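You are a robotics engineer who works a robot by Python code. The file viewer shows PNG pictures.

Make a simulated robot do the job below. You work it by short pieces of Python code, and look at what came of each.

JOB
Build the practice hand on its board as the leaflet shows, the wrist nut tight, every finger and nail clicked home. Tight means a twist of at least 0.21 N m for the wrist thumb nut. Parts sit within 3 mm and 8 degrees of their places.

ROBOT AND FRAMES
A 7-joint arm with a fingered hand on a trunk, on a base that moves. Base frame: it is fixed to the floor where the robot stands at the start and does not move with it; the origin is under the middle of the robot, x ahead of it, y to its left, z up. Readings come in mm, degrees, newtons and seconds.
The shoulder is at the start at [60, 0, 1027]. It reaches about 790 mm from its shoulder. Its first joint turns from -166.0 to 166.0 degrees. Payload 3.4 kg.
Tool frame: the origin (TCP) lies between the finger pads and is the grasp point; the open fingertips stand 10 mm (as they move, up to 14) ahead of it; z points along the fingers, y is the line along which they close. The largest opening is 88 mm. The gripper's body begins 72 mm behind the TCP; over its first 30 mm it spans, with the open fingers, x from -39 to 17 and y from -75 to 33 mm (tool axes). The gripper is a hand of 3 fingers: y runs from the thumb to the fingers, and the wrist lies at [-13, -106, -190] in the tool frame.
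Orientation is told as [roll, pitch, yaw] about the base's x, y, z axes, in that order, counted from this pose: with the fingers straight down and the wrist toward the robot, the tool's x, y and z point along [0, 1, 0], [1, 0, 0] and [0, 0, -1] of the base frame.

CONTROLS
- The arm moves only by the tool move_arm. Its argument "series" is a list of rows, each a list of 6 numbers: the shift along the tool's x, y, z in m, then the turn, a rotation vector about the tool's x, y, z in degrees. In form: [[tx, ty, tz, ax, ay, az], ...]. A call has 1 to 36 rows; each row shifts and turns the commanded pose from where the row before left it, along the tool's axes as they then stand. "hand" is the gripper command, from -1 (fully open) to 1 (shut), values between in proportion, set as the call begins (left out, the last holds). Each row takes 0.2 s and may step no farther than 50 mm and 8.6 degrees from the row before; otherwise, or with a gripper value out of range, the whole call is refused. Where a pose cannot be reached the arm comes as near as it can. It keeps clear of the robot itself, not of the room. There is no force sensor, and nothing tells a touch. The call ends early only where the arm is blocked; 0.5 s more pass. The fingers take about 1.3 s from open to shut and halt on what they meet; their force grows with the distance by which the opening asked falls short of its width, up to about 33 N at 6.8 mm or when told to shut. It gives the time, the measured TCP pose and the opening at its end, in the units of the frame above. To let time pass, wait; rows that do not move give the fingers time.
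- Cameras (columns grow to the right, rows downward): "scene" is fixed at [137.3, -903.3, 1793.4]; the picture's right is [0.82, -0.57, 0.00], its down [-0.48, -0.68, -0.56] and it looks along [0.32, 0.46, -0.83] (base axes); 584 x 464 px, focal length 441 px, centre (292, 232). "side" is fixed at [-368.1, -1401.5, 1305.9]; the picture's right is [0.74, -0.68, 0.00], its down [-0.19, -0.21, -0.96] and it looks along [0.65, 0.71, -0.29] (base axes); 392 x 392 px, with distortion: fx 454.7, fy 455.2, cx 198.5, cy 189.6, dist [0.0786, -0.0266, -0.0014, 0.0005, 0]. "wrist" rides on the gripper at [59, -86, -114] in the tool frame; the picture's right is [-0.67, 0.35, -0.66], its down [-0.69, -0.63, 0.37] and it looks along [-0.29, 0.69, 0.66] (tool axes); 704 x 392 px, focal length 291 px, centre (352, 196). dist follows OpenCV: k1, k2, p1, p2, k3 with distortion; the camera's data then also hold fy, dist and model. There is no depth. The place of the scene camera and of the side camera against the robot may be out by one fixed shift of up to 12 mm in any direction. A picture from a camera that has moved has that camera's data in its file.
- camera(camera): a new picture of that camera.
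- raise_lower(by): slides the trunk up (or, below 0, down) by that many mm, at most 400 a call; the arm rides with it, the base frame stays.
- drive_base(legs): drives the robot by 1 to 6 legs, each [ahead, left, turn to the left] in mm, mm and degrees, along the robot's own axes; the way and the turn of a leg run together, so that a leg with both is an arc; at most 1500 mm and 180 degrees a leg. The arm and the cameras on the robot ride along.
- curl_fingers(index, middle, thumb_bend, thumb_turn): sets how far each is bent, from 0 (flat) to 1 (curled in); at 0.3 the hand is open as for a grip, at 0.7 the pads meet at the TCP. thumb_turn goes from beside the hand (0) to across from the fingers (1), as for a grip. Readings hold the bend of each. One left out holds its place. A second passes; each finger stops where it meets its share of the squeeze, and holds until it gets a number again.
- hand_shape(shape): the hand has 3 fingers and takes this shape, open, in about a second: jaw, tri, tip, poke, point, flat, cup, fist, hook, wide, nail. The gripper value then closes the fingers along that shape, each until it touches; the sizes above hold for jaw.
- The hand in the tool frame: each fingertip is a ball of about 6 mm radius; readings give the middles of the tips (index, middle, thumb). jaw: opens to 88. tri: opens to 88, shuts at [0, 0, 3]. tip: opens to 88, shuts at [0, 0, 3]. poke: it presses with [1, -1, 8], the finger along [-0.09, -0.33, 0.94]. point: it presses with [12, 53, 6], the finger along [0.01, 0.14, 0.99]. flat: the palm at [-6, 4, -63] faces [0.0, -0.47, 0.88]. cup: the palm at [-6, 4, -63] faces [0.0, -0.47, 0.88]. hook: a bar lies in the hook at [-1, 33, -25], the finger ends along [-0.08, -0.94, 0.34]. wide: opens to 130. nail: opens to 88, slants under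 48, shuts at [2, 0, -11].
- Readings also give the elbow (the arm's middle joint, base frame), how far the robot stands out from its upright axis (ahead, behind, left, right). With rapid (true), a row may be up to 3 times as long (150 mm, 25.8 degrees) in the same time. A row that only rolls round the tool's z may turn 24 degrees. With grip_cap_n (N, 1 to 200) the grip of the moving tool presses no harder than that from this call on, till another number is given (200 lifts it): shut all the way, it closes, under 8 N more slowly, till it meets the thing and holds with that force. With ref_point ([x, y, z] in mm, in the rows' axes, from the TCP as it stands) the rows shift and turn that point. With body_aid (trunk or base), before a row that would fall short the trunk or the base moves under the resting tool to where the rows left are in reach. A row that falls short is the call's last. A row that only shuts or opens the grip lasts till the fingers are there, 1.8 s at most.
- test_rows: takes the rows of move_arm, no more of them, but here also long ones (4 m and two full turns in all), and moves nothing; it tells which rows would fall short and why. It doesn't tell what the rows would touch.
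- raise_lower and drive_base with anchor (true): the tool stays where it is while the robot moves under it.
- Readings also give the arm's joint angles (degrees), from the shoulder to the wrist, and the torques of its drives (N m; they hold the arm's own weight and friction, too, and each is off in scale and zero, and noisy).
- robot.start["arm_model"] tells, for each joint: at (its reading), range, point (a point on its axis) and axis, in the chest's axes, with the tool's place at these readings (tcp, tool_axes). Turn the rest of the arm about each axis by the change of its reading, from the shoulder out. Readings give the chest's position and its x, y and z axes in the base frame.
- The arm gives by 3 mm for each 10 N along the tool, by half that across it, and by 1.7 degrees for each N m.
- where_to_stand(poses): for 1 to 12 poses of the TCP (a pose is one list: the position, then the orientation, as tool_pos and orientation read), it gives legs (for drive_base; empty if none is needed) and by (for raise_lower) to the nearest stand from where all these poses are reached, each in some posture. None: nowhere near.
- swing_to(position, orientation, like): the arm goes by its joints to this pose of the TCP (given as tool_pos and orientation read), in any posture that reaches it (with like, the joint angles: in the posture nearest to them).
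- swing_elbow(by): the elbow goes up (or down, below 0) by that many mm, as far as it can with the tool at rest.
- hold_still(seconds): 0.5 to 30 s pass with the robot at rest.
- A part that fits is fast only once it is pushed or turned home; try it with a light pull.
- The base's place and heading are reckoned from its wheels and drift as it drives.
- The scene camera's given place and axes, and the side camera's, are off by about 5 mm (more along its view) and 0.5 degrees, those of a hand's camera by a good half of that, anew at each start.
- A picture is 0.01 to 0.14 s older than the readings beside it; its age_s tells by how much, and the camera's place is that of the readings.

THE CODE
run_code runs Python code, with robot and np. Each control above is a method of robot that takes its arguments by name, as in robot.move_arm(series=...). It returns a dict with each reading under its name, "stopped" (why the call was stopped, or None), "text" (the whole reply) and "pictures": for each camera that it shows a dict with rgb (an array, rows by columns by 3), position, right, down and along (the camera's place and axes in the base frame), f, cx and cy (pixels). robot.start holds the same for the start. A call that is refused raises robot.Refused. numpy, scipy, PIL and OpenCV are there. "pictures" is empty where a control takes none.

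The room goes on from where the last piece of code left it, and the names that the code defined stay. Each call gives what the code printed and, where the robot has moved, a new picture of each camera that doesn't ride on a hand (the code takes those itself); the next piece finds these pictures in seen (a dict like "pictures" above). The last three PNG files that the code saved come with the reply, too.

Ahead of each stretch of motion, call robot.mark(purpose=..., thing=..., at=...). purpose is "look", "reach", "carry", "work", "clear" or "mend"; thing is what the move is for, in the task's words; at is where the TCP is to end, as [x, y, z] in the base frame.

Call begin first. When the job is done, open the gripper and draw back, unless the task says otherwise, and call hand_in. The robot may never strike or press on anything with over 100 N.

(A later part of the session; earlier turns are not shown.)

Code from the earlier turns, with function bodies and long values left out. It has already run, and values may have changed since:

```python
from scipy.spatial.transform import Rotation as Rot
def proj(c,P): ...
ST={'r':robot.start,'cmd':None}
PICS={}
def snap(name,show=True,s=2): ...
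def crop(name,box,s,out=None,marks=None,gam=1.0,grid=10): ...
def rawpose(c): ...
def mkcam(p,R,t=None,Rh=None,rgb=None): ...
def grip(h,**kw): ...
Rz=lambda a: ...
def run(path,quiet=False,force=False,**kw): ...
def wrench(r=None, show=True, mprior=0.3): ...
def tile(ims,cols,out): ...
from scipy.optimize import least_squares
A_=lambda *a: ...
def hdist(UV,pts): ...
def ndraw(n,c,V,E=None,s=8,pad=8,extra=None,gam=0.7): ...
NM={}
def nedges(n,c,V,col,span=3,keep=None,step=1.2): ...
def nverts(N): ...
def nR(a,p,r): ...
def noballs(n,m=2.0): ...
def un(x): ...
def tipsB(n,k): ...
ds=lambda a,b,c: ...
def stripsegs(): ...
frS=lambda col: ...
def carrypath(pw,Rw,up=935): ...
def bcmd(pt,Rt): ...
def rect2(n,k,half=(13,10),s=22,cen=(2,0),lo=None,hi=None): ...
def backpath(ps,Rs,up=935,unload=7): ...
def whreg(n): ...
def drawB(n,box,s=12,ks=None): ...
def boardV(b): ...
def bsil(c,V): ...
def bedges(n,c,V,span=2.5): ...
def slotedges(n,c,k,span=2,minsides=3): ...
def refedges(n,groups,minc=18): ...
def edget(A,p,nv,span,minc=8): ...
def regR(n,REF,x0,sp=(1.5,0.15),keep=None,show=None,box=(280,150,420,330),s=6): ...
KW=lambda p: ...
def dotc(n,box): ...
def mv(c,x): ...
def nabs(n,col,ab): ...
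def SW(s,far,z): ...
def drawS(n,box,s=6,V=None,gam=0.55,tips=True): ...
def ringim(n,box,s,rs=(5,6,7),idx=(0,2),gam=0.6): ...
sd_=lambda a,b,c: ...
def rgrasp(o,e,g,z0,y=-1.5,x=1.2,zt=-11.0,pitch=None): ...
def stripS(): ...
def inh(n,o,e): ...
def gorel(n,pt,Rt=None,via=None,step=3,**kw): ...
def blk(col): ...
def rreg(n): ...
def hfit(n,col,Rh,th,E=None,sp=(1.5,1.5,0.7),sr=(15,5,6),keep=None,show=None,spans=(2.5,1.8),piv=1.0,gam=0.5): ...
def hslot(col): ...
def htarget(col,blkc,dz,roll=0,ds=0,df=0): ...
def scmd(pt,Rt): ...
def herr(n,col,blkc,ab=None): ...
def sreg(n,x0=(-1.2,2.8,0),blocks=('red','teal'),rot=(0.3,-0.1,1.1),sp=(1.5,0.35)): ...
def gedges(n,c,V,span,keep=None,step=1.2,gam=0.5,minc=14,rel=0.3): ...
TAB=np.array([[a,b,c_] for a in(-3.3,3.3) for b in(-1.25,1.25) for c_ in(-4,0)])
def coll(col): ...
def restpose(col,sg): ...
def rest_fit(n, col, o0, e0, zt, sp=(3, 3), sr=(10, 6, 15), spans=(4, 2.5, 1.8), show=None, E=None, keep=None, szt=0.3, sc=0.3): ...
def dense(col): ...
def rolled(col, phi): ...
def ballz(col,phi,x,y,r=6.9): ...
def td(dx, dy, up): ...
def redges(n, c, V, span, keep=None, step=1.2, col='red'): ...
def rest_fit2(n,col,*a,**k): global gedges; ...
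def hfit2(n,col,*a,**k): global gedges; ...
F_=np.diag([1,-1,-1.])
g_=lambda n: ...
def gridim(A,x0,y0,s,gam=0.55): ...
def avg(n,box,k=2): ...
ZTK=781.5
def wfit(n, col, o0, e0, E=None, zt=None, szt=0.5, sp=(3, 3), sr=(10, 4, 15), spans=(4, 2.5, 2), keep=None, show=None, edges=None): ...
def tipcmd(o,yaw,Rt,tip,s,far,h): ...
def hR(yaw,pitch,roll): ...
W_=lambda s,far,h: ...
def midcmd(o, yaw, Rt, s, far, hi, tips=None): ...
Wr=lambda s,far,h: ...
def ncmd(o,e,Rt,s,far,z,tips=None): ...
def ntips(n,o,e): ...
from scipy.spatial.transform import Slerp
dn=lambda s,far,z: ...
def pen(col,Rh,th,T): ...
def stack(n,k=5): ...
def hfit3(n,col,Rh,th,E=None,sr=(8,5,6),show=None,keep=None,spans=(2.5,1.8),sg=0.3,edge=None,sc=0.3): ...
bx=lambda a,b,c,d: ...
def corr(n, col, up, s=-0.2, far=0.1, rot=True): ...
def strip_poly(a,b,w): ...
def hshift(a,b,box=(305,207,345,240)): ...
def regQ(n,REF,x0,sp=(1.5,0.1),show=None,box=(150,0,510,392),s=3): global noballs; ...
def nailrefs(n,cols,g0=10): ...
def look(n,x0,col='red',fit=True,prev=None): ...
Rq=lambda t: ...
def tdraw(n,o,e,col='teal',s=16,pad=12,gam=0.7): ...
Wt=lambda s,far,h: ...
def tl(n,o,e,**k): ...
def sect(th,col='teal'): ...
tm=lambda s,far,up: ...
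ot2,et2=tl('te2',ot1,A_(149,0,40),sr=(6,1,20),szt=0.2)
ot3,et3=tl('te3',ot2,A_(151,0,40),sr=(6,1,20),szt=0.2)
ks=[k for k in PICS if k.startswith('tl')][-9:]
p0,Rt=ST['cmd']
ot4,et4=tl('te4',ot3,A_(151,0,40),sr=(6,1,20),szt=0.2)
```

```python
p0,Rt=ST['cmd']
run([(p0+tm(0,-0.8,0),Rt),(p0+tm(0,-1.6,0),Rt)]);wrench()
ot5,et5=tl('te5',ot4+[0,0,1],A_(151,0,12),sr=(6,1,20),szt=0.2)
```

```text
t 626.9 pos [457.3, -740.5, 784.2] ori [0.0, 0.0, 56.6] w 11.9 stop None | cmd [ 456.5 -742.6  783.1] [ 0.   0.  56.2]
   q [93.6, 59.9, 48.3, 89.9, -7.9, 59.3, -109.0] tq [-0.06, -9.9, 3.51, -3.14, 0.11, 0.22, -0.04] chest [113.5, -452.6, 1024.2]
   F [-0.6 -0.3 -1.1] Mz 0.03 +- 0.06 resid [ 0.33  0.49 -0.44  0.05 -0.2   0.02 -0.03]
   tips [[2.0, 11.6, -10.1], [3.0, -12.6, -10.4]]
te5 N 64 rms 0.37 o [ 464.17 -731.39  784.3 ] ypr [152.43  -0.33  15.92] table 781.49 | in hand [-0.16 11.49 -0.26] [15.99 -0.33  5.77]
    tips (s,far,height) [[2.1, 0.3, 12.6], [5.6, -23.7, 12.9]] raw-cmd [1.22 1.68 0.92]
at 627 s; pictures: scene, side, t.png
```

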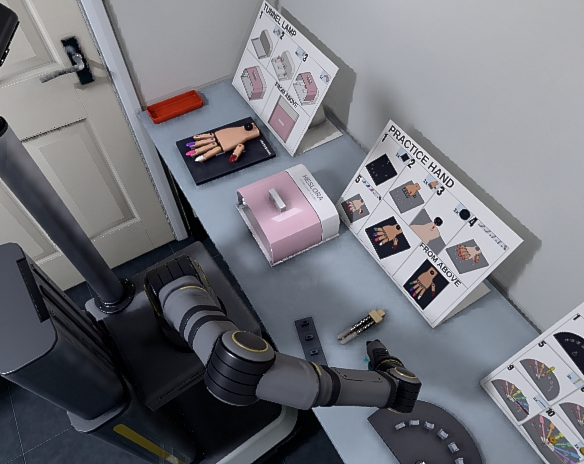

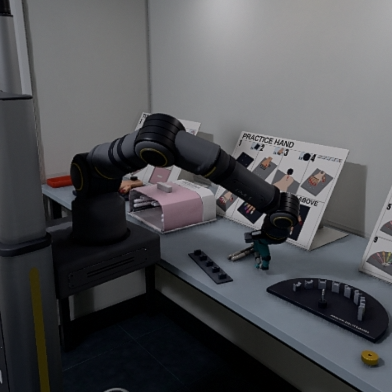

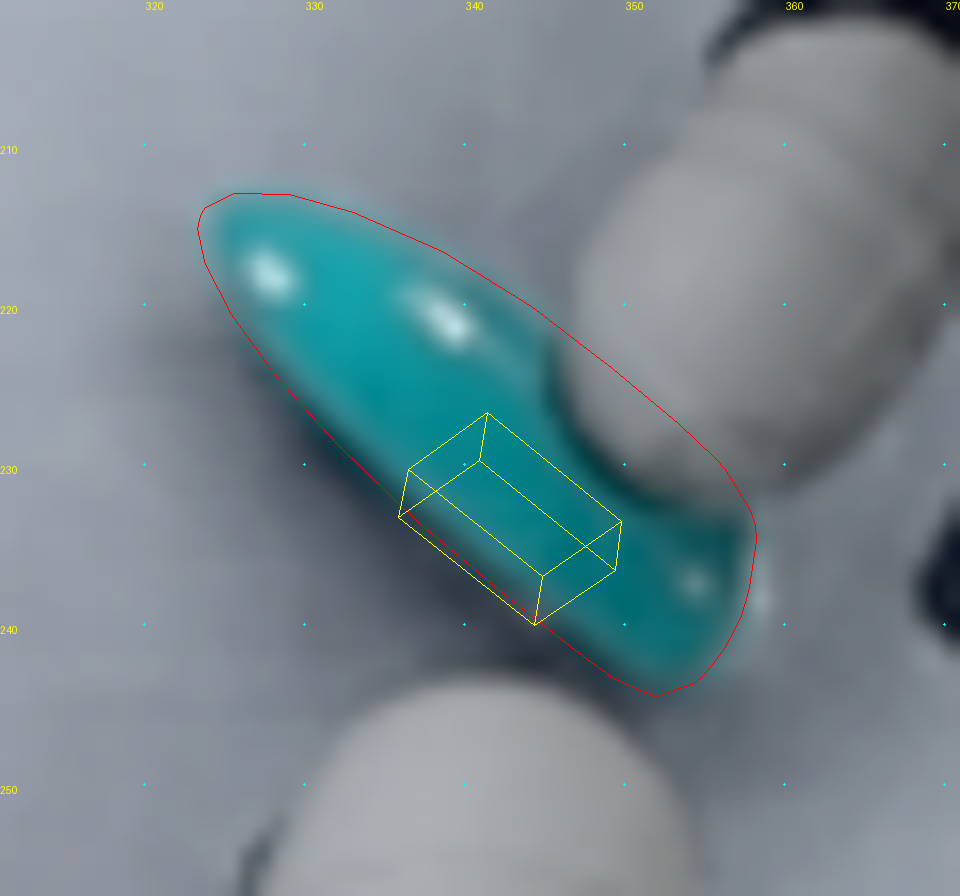

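```python
def ufit(n,col,o0,e0,sr=(6,1.5,25),szt=0.3,sg=0.4,spans=(3,2.5,2),zt=None,edge=None,keep=None,show=None):
    p,R=rawpose(PICS[n]);c=mkcam(p,R,rgb=PICS[n]['rgb']);V0=nverts(NM[col][0]);Vc=coll(col);kh=noballs(n,1.5);kp=lambda u:kh(u) and (keep is None or keep(u));x=np.zeros(8);zt=ZTK if zt is None else zt
    un=lambda x:(np.array(o0,float)+x[:3],nR(*(np.array(e0)+x[3:6])))
    for span in spans:
        o,Rn=un(x);E=redges(n,c,V0@Rn.T+o,span,keep=kp,col=col) if edge is None else nedges(n,c,V0@Rn.T+o,col,span,keep=kp)
        def res(x):
            o,Rn=un(x);z=zt+x[6];return np.r_[(hdist(proj(c,V0@Rn.T+o),E)-x[7])/0.6,x[:2]/3,x[3:6]/np.array(sr),x[6]/szt,((TAB@Rn.T+o)[:,2].min()-z)/0.2,min(0,(Vc@Rn.T+o)[:,2].min()-z)/0.3,x[7]/sg]
        s=least_squares(res,x,loss='soft_l1',f_scale=1.5);x=s.x
    o,Rn=un(x);e=np.array(e0)+x[3:6];T=PICS[n]['tips'][[0,2]]@R.T+p;sd=np.sqrt(np.diag(np.linalg.inv(s.jac.T@s.jac)))
    with np.printoptions(precision=2,suppress=True):
        print(n,'N',len(E),'rms %.2f'%np.sqrt(np.mean((hdist(proj(c,V0@Rn.T+o),E)-x[7])**2)),'o',o,'ypr',e,'sd',sd[3:6],'grow %.2f'%x[7],'table %.2f'%(zt+x[6]),'| tips (s,far,h)',(((T-[o[0],o[1],zt+x[6]])@Rz(e[0]))*[1,-1,1]).round(1).tolist())
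    if show: ndraw(n,c,V0@Rn.T+o,E,12,pad=12,gam=0.7).save(show)
    return o,e
for n,e in [('te3',45),('te4',25),('te5',12)]:
    u=ufit(n,'teal',ot5+[0,0,1],A_(152,0,e),zt=780.8,show='fit.png');ufit(n,'teal',ot5+[0,0,1],A_(152,0,e),zt=780.8,edge=1)
tile([gridim(PICS[n]['rgb'][205:255,315:365].astype(float),315,205,10,0.55) for n in ['te3','te4','te5']],3,'t.png')
```

```text
te3 N 60 rms 0.62 o [ 464.91 -729.5   784.88] ypr [154.04  -0.39  31.02] sd [1.8  1.44 4.66] grow -0.82 table 780.79 | tips (s,far,h) [[1.5, 0.1, 13.7], [6.3, -24.1, 14.5]]
te3 N 41 rms 0.24 o [ 464.74 -729.85  784.63] ypr [150.24  -0.09  42.29] sd [2.15 1.43 3.48] grow -1.04 table 780.80 | tips (s,far,h) [[1.5, 0.4, 13.7], [4.7, -24.1, 14.5]]
te4 N 66 rms 0.40 o [ 463.11 -731.57  784.97] ypr [153.66  -0.67  17.39] sd [1.64 1.41 3.31] grow -0.33 table 780.76 | tips (s,far,h) [[1.2, 1.7, 13.0], [5.2, -22.2, 13.2]]
te4 N 43 rms 0.25 o [ 463.42 -731.99  784.87] ypr [151.22  -0.06  30.  ] sd [2.37 1.44 6.  ] grow -0.25 table 780.79 | tips (s,far,h) [[1.8, 1.8, 12.9], [4.7, -22.2, 13.2]]
te5 N 64 rms 0.35 o [ 463.87 -731.51  784.95] ypr [153.37  -0.41  10.52] sd [1.55 1.38 3.  ] grow -0.19 table 780.78 | tips (s,far,h) [[1.9, 0.6, 13.4], [5.8, -23.3, 13.6]]
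te5 N 49 rms 0.30 o [ 464.01 -731.57  784.98] ypr [152.53  -0.    18.29] sd [1.83 1.44 5.34] grow -0.37 table 780.79 | tips (s,far,h) [[2.1, 0.6, 13.3], [5.6, -23.4, 13.6]]
at 627 s; pictures: fit.png, t.png
```

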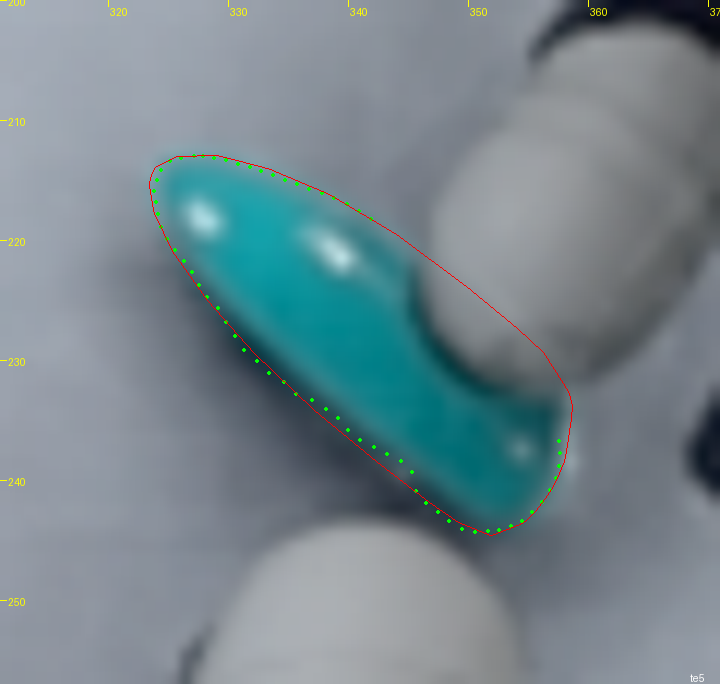

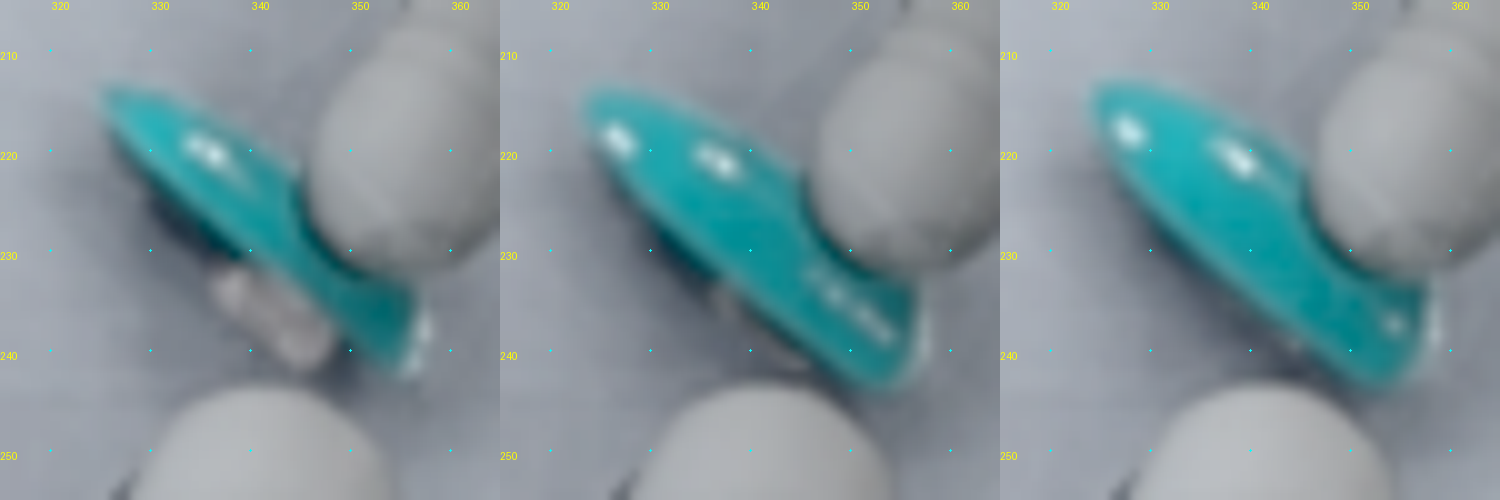

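```python
p0,Rt=ST['cmd']
run([(p0+tm(-0.1,-1.1,0),Rt),(p0+tm(-0.2,-2.3,0),Rt)]);wrench()
def tl2(n,o,e,prev=(),**k):
    c=snap(n,show=False);stack(n,2);print('   tips',c['tips'][[0,2]].tolist());a=ufit(n,'teal',o,e,zt=780.8,show='fit.png',**k);b=ufit(n,'teal',o,e,zt=780.8,edge=1,**k)
    tile([gridim(PICS[m]['rgb'][205:260,310:365].astype(float),310,205,9,0.55) for m in list(prev)+[n]],3,'t.png');return a,b
u6=tl2('te6',u[0],A_(152,0,3),prev=['te4','te5'])
```

```text
t 627.6 pos [458.1, -742.4, 784.2] ori [0.0, -0.1, 56.6] w 12.4 stop None | cmd [ 455.5 -744.6  783.1] [ 0.   0.  56.2]
   q [93.6, 60.1, 48.3, 89.5, -8.0, 59.6, -109.1] tq [0.09, -9.24, 2.91, -3.07, -0.07, 0.12, -0.09] chest [113.5, -452.5, 1024.3]
   F [-0.7 -0.6 -3.1] Mz 0.05 +- 0.06 resid [ 0.48  1.2  -1.03  0.12 -0.38 -0.08 -0.08]
   tips [[2.3, 11.9, -10.4], [3.0, -12.6, -10.4]]
te6 N 66 rms 0.44 o [ 464.26 -732.25  784.88] ypr [148.99  -1.33   3.6 ] sd [1.79 1.63 3.45] grow -0.44 table 780.75 | tips (s,far,h) [[2.1, 0.4, 13.9], [3.8, -24.1, 13.9]]
te6 N 43 rms 0.33 o [ 464.52 -732.77  785.  ] ypr [147.31  -0.3   15.73] sd [2.19 1.47 5.32] grow -0.13 table 780.80 | tips (s,far,h) [[2.6, 0.6, 13.9], [3.6, -23.9, 13.8]]
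at 628 s; pictures: scene, side, fit.png, t.png
```

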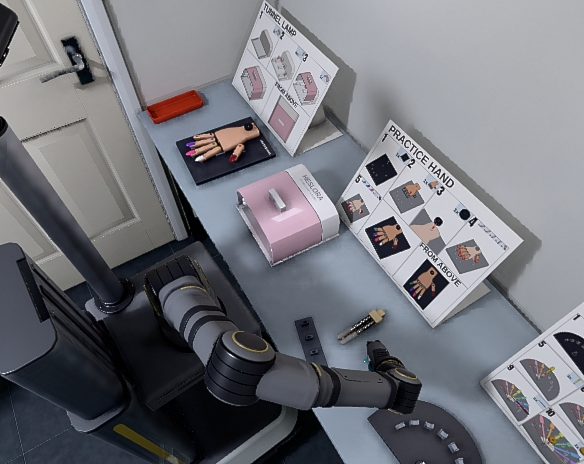

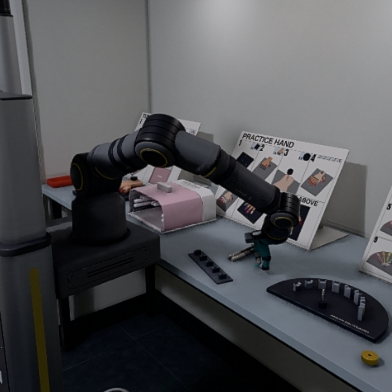

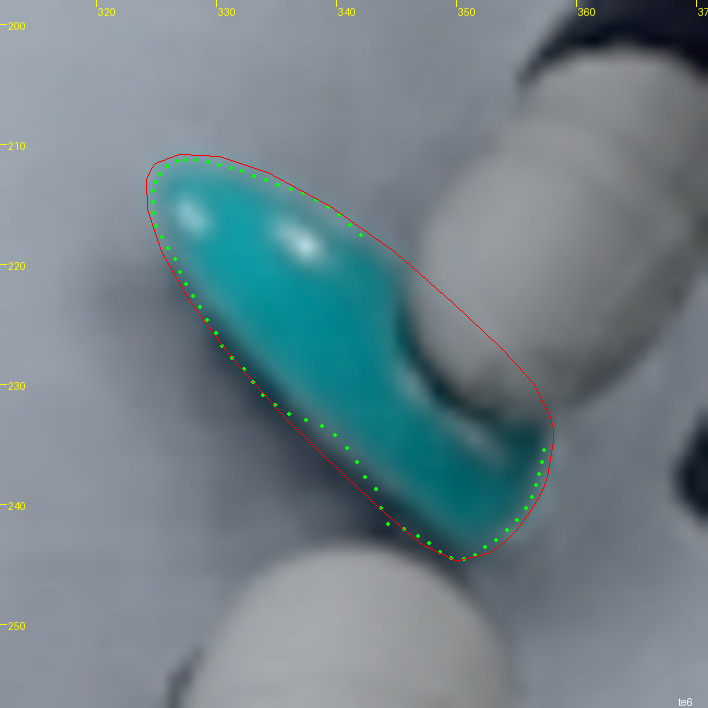

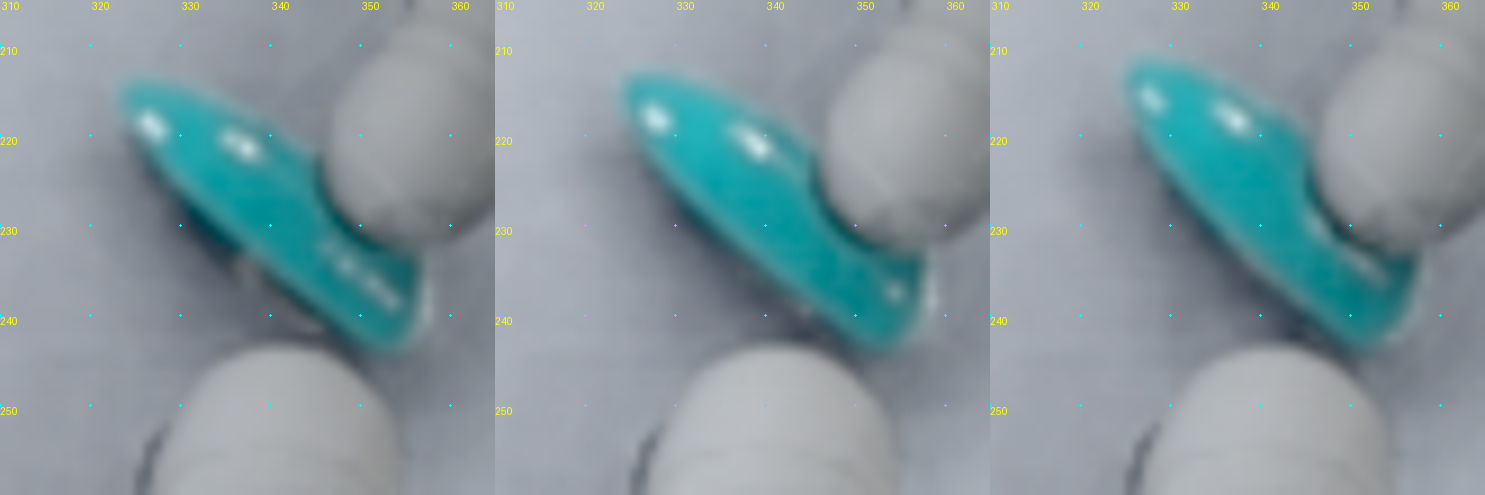

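```python
stack('te6',6)
def enh(n,box=(322,218,362,252),s=12,lo=10,hi=110):
    x0,y0,x1,y1=box;A=PICS[n]['rgb'][y0:y1,x0:x1].astype(float);return gridim(np.clip((A-lo)/(hi-lo),0,1)*255,x0,y0,s,0.8)
tile([enh(n) for n in ['te4','te5','te6']]+[enh(n).convert('RGB').getchannel(0).convert('RGB') for n in ['te4','te5','te6']],3,'t.png')
```

```text
at 628 s; pictures: t.png
```

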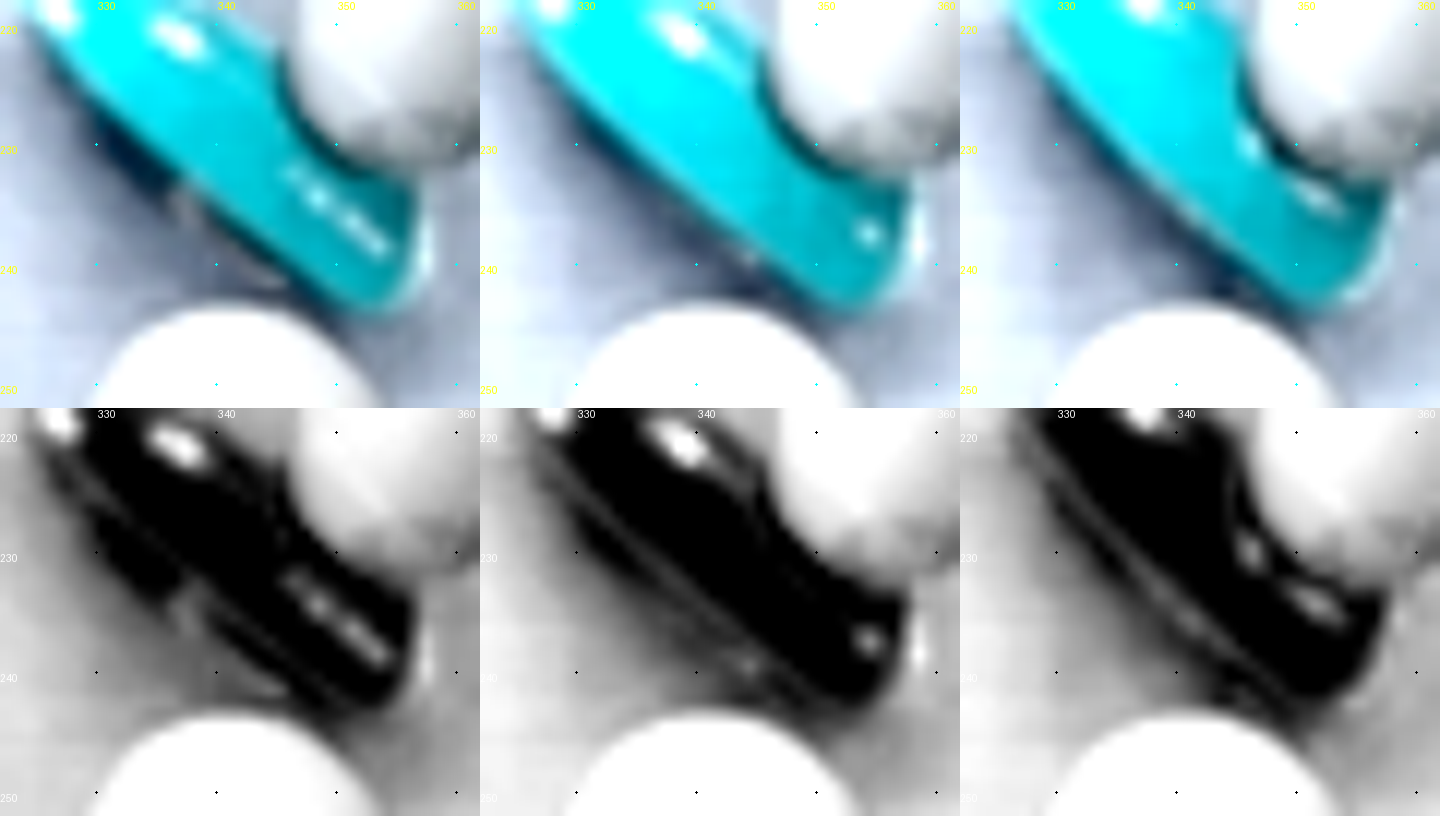

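```python
p0,Rt=ST['cmd']
run([(p0+tm(0,-0.8,0.1),Rt),(p0+tm(0,-1.5,0.3),Rt)]);wrench()
u7=tl2('te7',u6[0][0],A_(148,0,3),prev=['te5','te6'])
```

```text
t 628.4 pos [456.1, -744.3, 784.9] ori [0.0, -0.1, 56.6] w 12.2 stop None | cmd [ 454.7 -745.9  783.4] [ 0.   0.  56.2]
   q [93.8, 60.1, 48.2, 89.4, -8.0, 59.9, -109.3] tq [-0.08, -10.14, 3.49, -3.12, 0.14, 0.25, -0.06] chest [113.5, -452.7, 1024.2]
   F [-0.7 -0.2 -0.8] Mz 0.05 +- 0.06 resid [ 0.31  0.29 -0.45  0.07 -0.17  0.05 -0.05]
   tips [[2.3, 11.9, -10.4], [3.0, -12.6, -10.4]]
te7 N 65 rms 0.19 o [ 463.29 -733.39  784.9 ] ypr [149.83  -0.23  -7.69] sd [1.27 1.36 4.1 ] grow -0.09 table 780.77 | tips (s,far,h) [[2.8, -1.2, 14.7], [4.9, -25.7, 14.7]]
te7 N 43 rms 0.23 o [ 463.71 -733.07  784.87] ypr [152.58   0.27   3.37] sd [2.01 1.48 5.5 ] grow 0.08 table 780.80 | tips (s,far,h) [[3.1, -1.6, 14.7], [6.3, -25.9, 14.6]]
at 629 s; pictures: scene, side, fit.png, t.png
```

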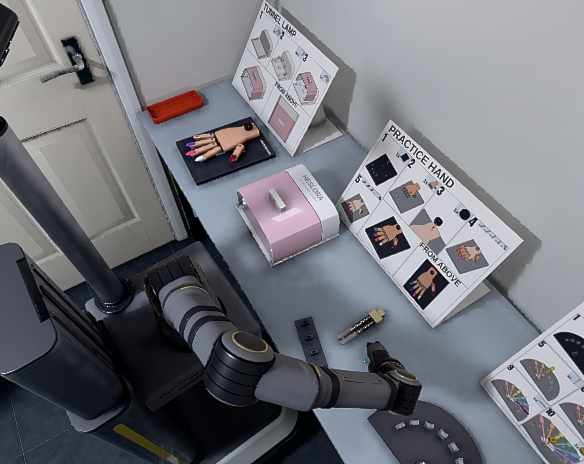

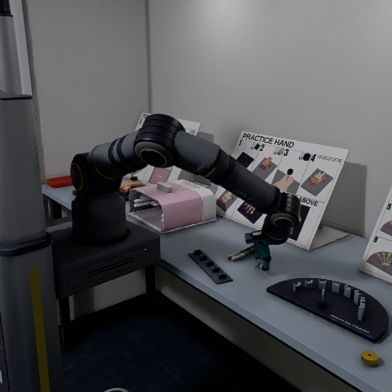

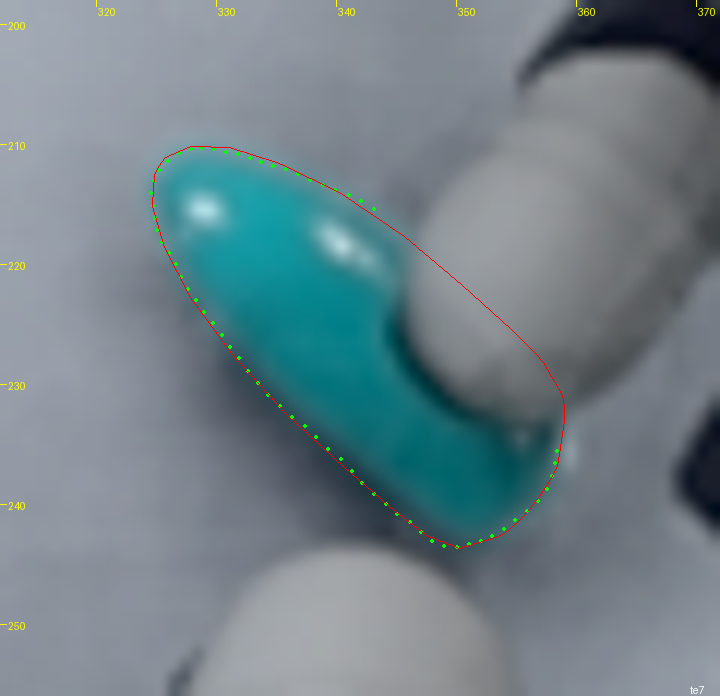

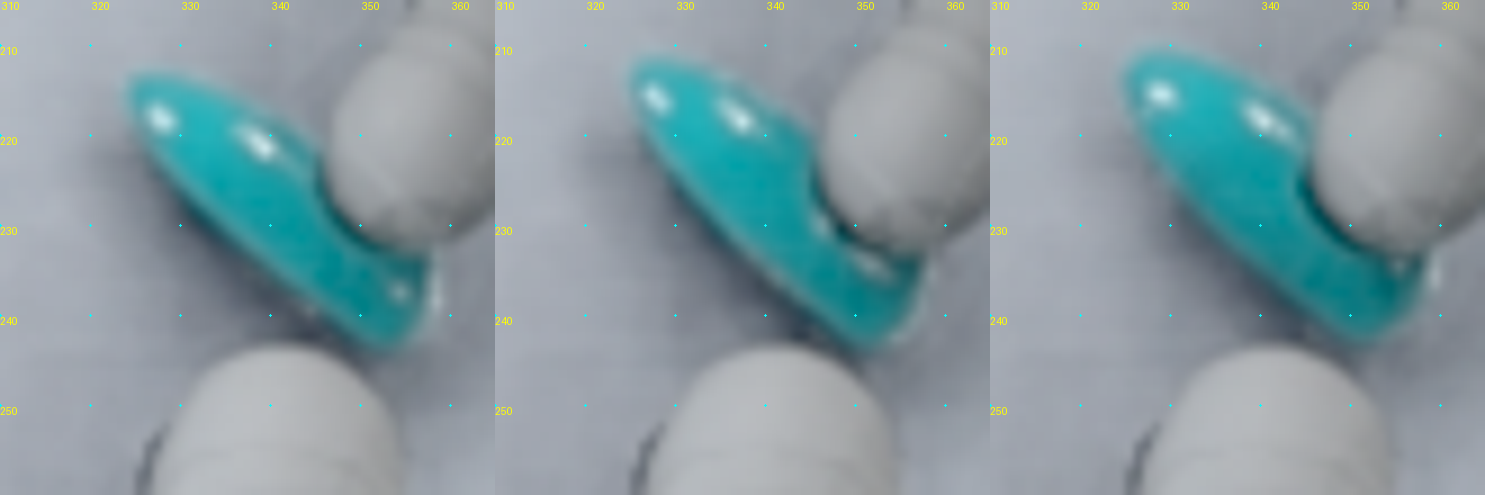

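```python
p0,Rt=ST['cmd'];oU=0.5*(u7[0][0]+u7[1][0]);eU=A_(151,0,0)
Rg=hR(151,0,-1.0);OFFW=A_(1.8,1.6,0.5);TT=np.array([[2.2,11.9,-10.2],[2.6,-12.6,-10.9]])
p2=ncmd(oU,eU,Rg,1.5,0.2,15,TT);p3=ncmd(oU,eU,Rg,1.5,0.2,10,TT);print(p0,p2,p3)
robot.mark(purpose='reach',thing='teal nail',at=ncmd(oU,eU,Rg,1.5,0.2,3.2,TT).round(1).tolist())
sl=Slerp([0,1],Rot.from_matrix([Rt,Rg]));pa=p0+[0,0,5.5]
run([(p0+[0,0,0.8],Rt),(p0+[0,0,2.5],Rt),(pa,Rt),(pa+(p2-pa)*0.3+[0,0,0.7],sl(0.3).as_matrix()),(pa+(p2-pa)*0.75+[0,0,0.7],sl(0.75).as_matrix()),(p2,Rg),(0.5*(p2+p3),Rg),(p3,Rg)])
u8=tl2('te8',oU,A_(151,0,0));ntips('te8',*u8[0]);crop('te8',(300,200,375,275),10,gam=0.7).save('t.png')
```

```text
[ 454.7 -745.9  783.4] [ 462.8 -734.6  788.8] [ 462.8 -734.6  783.8]
t 630.5 pos [464.1, -733.5, 784.1] ori [-0.2, -1.2, 60.8] w 12.3 stop None | cmd [ 462.8 -734.6  783.8] [ 0.  -1.  60.7]
   q [92.0, 61.1, 48.8, 88.4, -8.5, 61.8, -111.0] tq [-0.54, -10.03, 3.93, -3.17, 0.32, 0.15, -0.03] chest [113.6, -452.7, 1024.2]
   tips [[2.3, 11.9, -10.4], [3.0, -12.6, -10.4]]
te8 N 49 rms 0.16 o [ 462.69 -734.26  784.84] ypr [145.63  -0.23  -2.63] sd [1.77 1.48 5.02] grow -0.11 table 780.78 | tips (s,far,h) [[2.7, 13.2, 13.8], [1.2, -11.3, 13.3]]
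te8 N 46 rms 0.21 o [ 462.87 -734.37  784.92] ypr [146.57  -0.25   7.11] sd [1.9  1.47 4.68] grow 0.04 table 780.79 | tips (s,far,h) [[2.7, 13.2, 13.8], [1.6, -11.3, 13.3]]
    tips in the nail frame (s,far,z) [[2.7, 13.2, 9.7], [1.2, -11.3, 9.2]]
at 630 s; pictures: scene, side, fit.png, t.png
```

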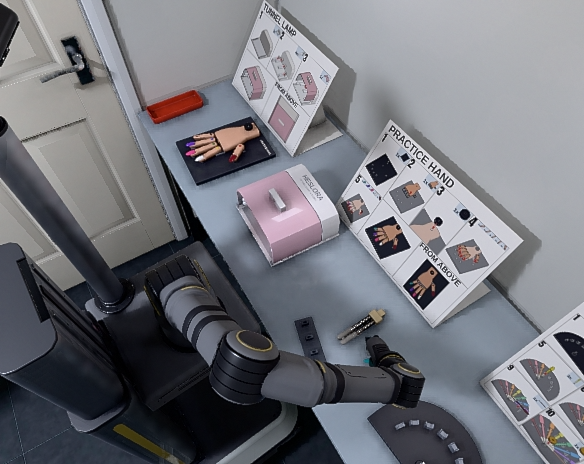

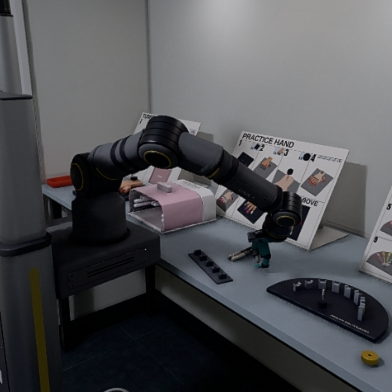

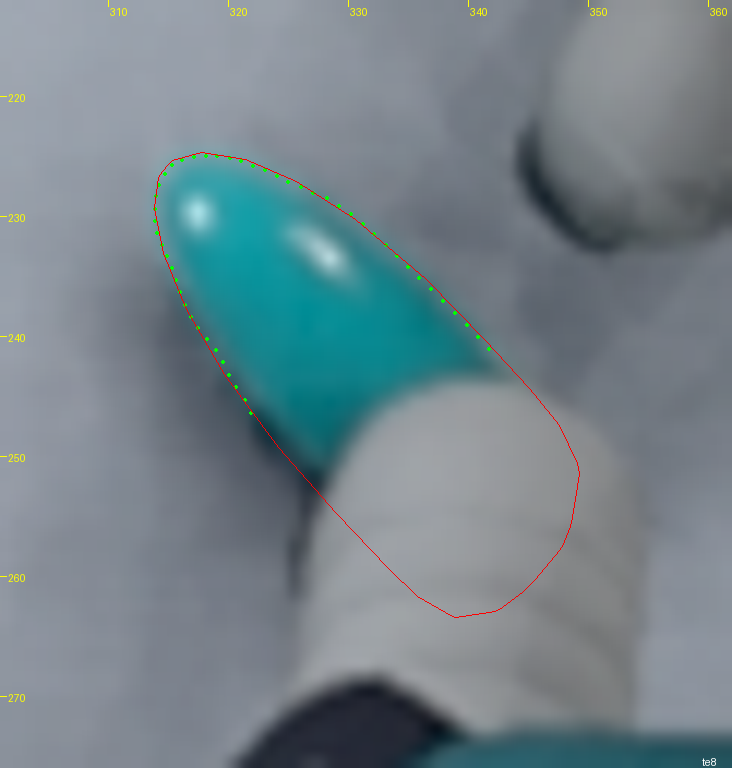

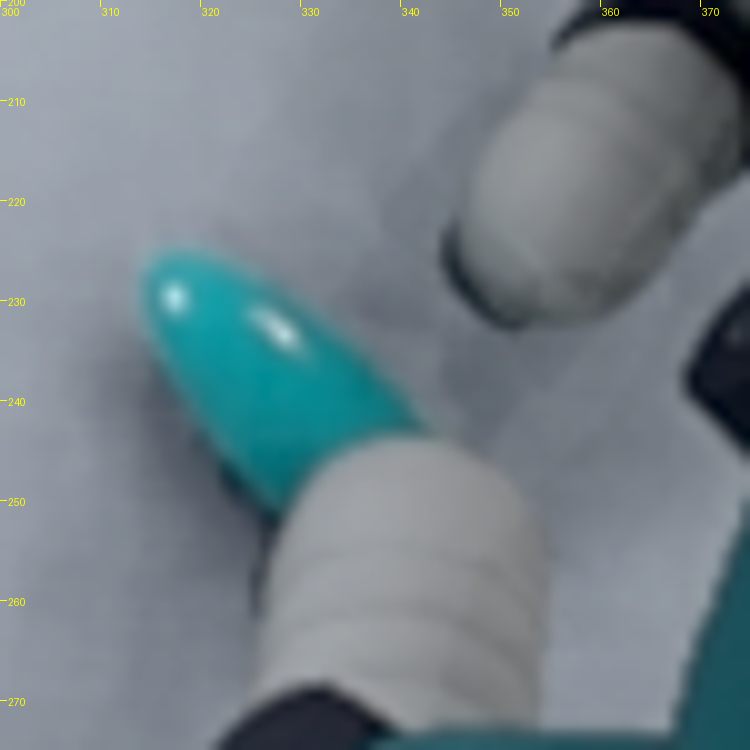

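```python
p0,Rt=ST['cmd'];Rg2=hR(148.5,0,-1.0)
run([(p0+tm(0,-0.4,-2),Rg2),(p0+tm(-0.2,-0.5,-4),Rg2),(p0+tm(-0.2,-0.5,-5.6),Rg2),(p0+tm(-0.2,-0.5,-6.5),Rg2)])
u9=tl2('te9',u8[0][0],A_(148,0,0));ntips('te9',*u9[0]);crop('te9',(300,200,375,275),10,gam=0.7).save('t.png');wrench()
```

```text
t 631.6 pos [465.2, -733.5, 777.4] ori [-0.3, -1.2, 58.4] w 12.3 stop None | cmd [ 462.8 -735.2  777.3] [ 0.  -1.  58.2]
   q [92.3, 61.4, 48.3, 89.2, -8.0, 59.6, -110.0] tq [-0.58, -10.11, 4.11, -2.72, 0.31, 0.17, 0.01] chest [113.6, -452.7, 1024.2]
   tips [[2.3, 11.9, -10.4], [3.0, -12.6, -10.4]]
te9 N 64 rms 0.82 o [ 462.47 -733.7   784.99] ypr [149.45  -2.34 -12.02] sd [1.83 1.94 6.16] grow -0.83 table 780.72 | tips (s,far,h) [[-0.2, 13.1, 7.5], [0.9, -11.4, 7.0]]
te9 N 48 rms 0.28 o [ 463.51 -733.91  784.9 ] ypr [149.38   0.09   4.38] sd [1.82 1.45 4.67] grow 0.02 table 780.81 | tips (s,far,h) [[0.8, 12.7, 7.4], [1.9, -11.7, 6.9]]
    tips in the nail frame (s,far,z) [[-0.1, 13.1, 3.2], [1.0, -11.4, 2.7]]
   F [ 0.4  0.5 -0.9] Mz -0.02 +- 0.06 resid [-0.19  0.35  0.09  0.38 -0.01 -0.04  0.02]
at 632 s; pictures: scene, side, fit.png, t.png
```

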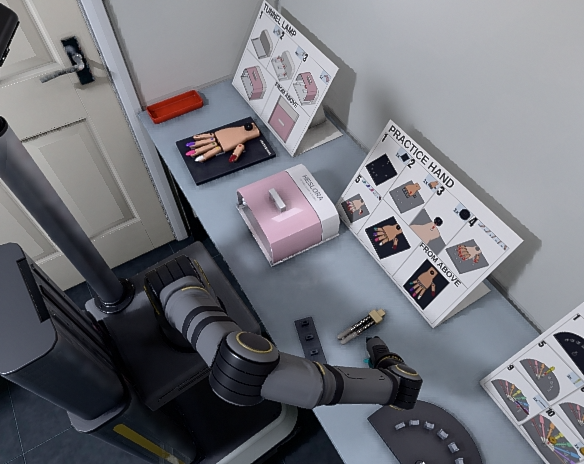

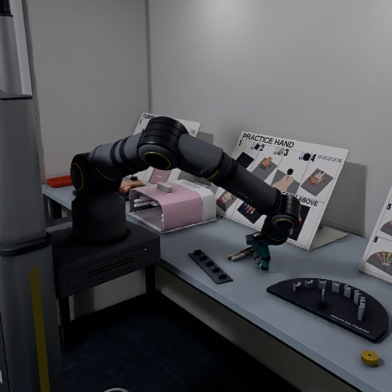

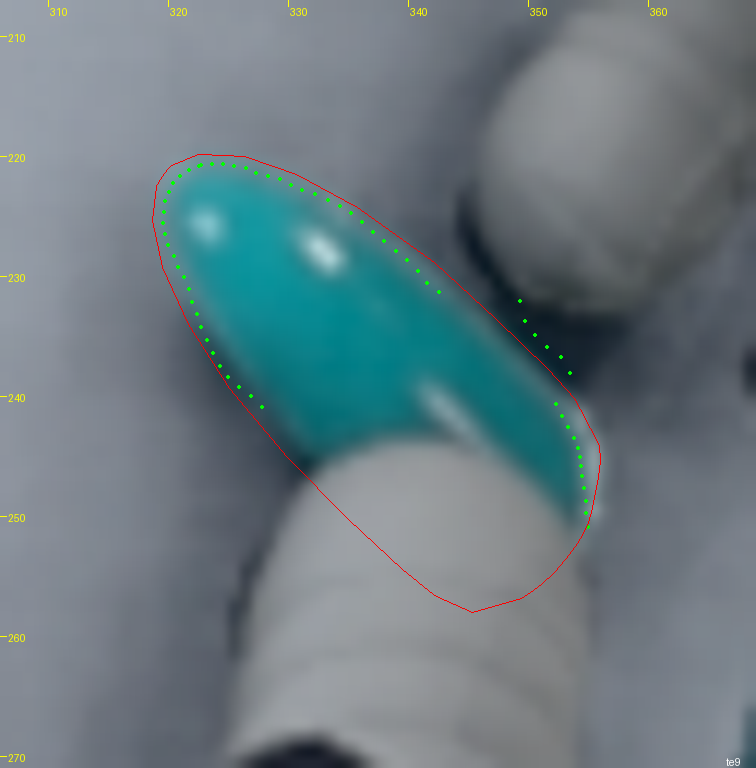

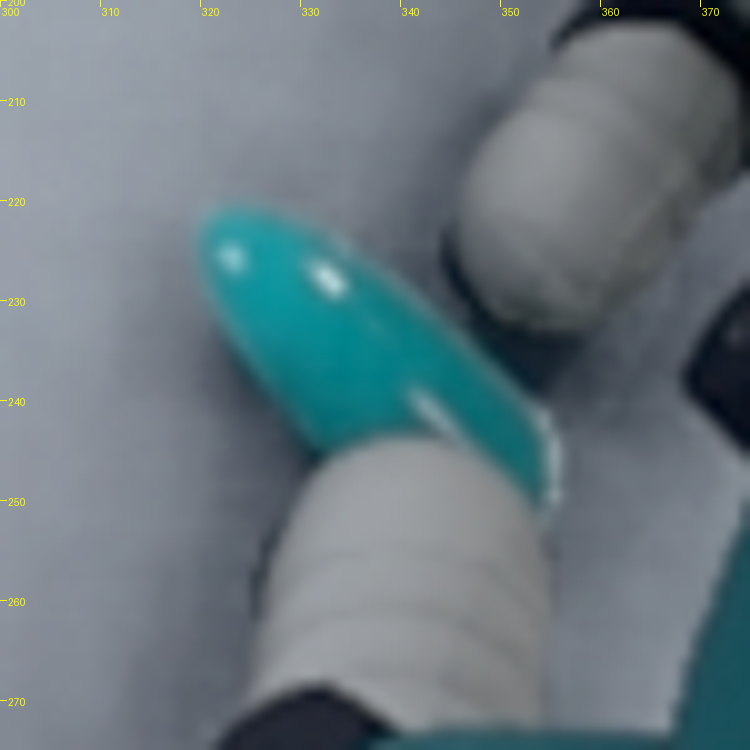

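```python
r=grip(1,grip_cap_n=3)
u10=tl2('te10',u9[1][0],A_(149,0,0),sr=(6,4,25));ntips('te10',*u10[1]);crop('te10',(300,200,375,275),10,gam=0.7).save('t.png');wrench()
```

```text
t 632.8 pos [465.2, -733.3, 777.6] ori [-0.2, -1.2, 58.5] w 3.4 stop None | cmd [ 462.8 -735.2  777.3] [ 0.  -1.  58.2]
   q [92.3, 61.4, 48.4, 89.2, -8.0, 59.6, -110.0] tq [-0.36, -10.26, 3.97, -2.9, 0.27, 0.2, -0.02] chest [113.6, -452.7, 1024.2]
   tips [[4.0, 6.1, -10.3], [-6.8, -3.3, -43.2], [1.6, -9.4, -12.2]] bend [0.75, 0.96, 0.5, 1.0]
   tips [[4.0, 6.1, -10.3], [1.6, -9.4, -12.2]]
te10 N 38 rms 0.18 o [ 462.72 -733.6   784.9 ] ypr [149.76   0.36  -4.03] sd [3.19 3.46 5.79] grow 0.04 table 780.80 | tips (s,far,h) [[1.8, 7.3, 7.4], [-0.3, -8.3, 9.0]]
te10 N 36 rms 0.23 o [ 463.09 -733.26  784.98] ypr [151.89   1.18   6.27] sd [3.68 3.49 5.1 ] grow 0.05 table 780.80 | tips (s,far,h) [[1.7, 6.9, 7.4], [0.2, -8.8, 9.0]]
    tips in the nail frame (s,far,z) [[1.6, 6.9, 3.3], [0.1, -8.8, 4.8]]
   F [-0.   0.1 -0.5] Mz 0.01 +- 0.06 resid [ 0.03  0.19 -0.05  0.2  -0.05 -0.   -0.01]
at 633 s; pictures: scene, side, fit.png, t.png
```

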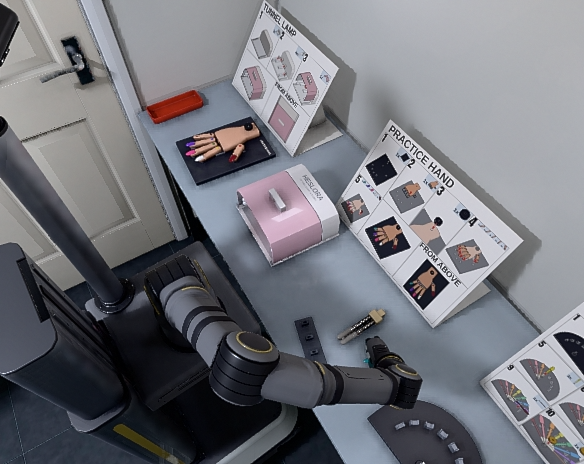

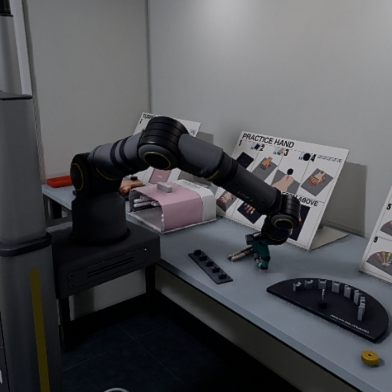

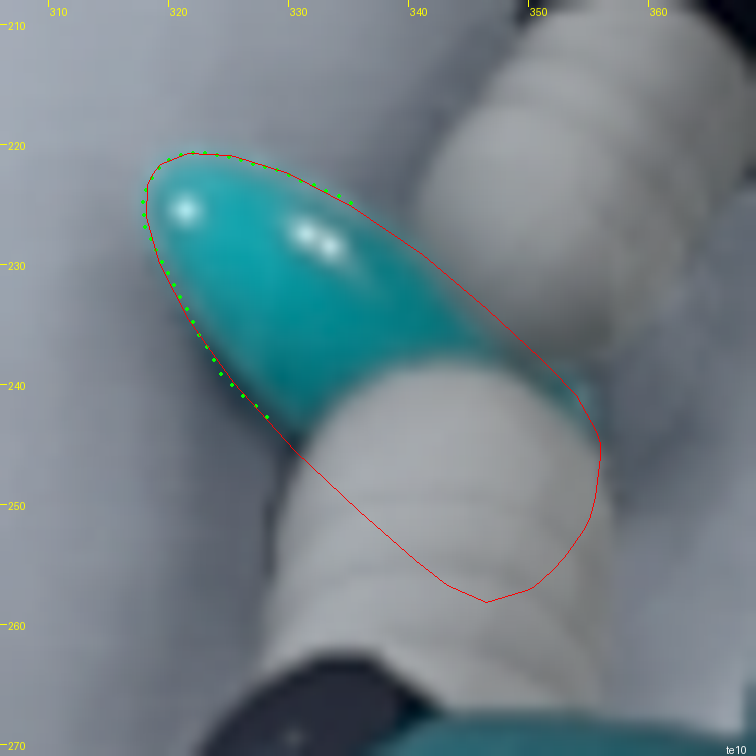

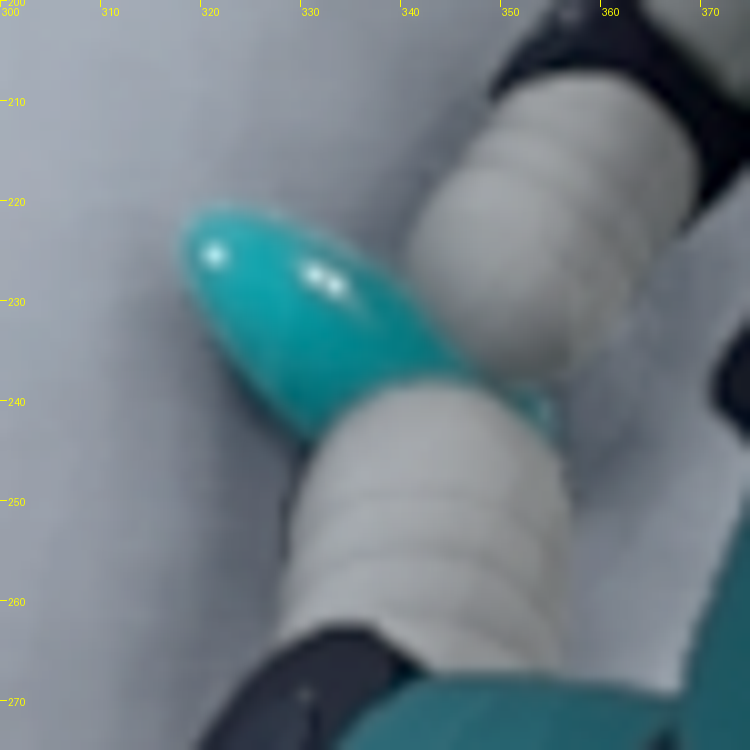

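```python
p0,Rt=ST['cmd']
robot.mark(purpose='carry',thing='teal nail',at=(p0+A_(0,0,14)).round(1).tolist())
p,R=rawpose(PICS['te10']);th0=(0.5*(u10[0][0]+u10[1][0])-p)@R;Rh0=R.T@nR(150,0,0);print(th0)
run([(p0+A_(0,0,z),Rt) for z in (1.5,4,8,14)])
c=snap('te11',show=False);stack('te11',3);print(c['tips'])
ed=lambda n,c,V,span,keep=None:redges(n,c,V,span,keep,col='teal')
a=hfit3('te11','teal',Rh0,th0,show='fit.png',sc=0.6);b=hfit3('te11','teal',Rh0,th0,edge=ed,sc=0.6)
tile([crop(n,(305,205,375,270),10,gam=0.7) for n in ['te10','te11']],2,'t.png')
```

```text
[ 2.  -0.9 -7.2]
t 634.1 pos [461.8, -734.7, 789.9] ori [-0.3, -1.1, 58.4] w 2.5 stop None | cmd [ 462.8 -735.2  791.3] [ 0.  -1.  58.2]
   q [93.1, 59.7, 49.2, 89.8, -7.4, 60.7, -109.7] tq [-0.13, -10.67, 4.27, -3.13, 0.38, 0.32, -0.02] chest [113.6, -452.7, 1024.2]
[[  2.1   6.2 -11.1]
 [ -6.8  -2.8 -44.7]
 [  1.6  -9.4 -12.2]]
te11 N 38 rms 0.16 origin [ 2.55 -1.64 -9.41] rpy [7.95 1.68 2.08] grow -0.06 sd [0.49 0.56 0.74 3.85 3.85 3.91 0.28] tips [[-0.8, -7.5, 2.7], [-0.7, 8.1, 1.7]] [3.2 3.1] tab end [ 2.41 -2.19 -5.45]
te11 N 41 rms 0.17 origin [ 2.76 -1.57 -9.37] rpy [6.25 1.47 1.72] grow -0.03 sd [0.48 0.57 0.75 3.76 3.83 3.82 0.27] tips [[-0.9, -7.5, 2.5], [-1.0, 8.1, 1.9]] [3.3 3. ] tab end [ 2.65 -2.   -5.4 ]
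at 634 s; pictures: scene, side, fit.png, t.png
```

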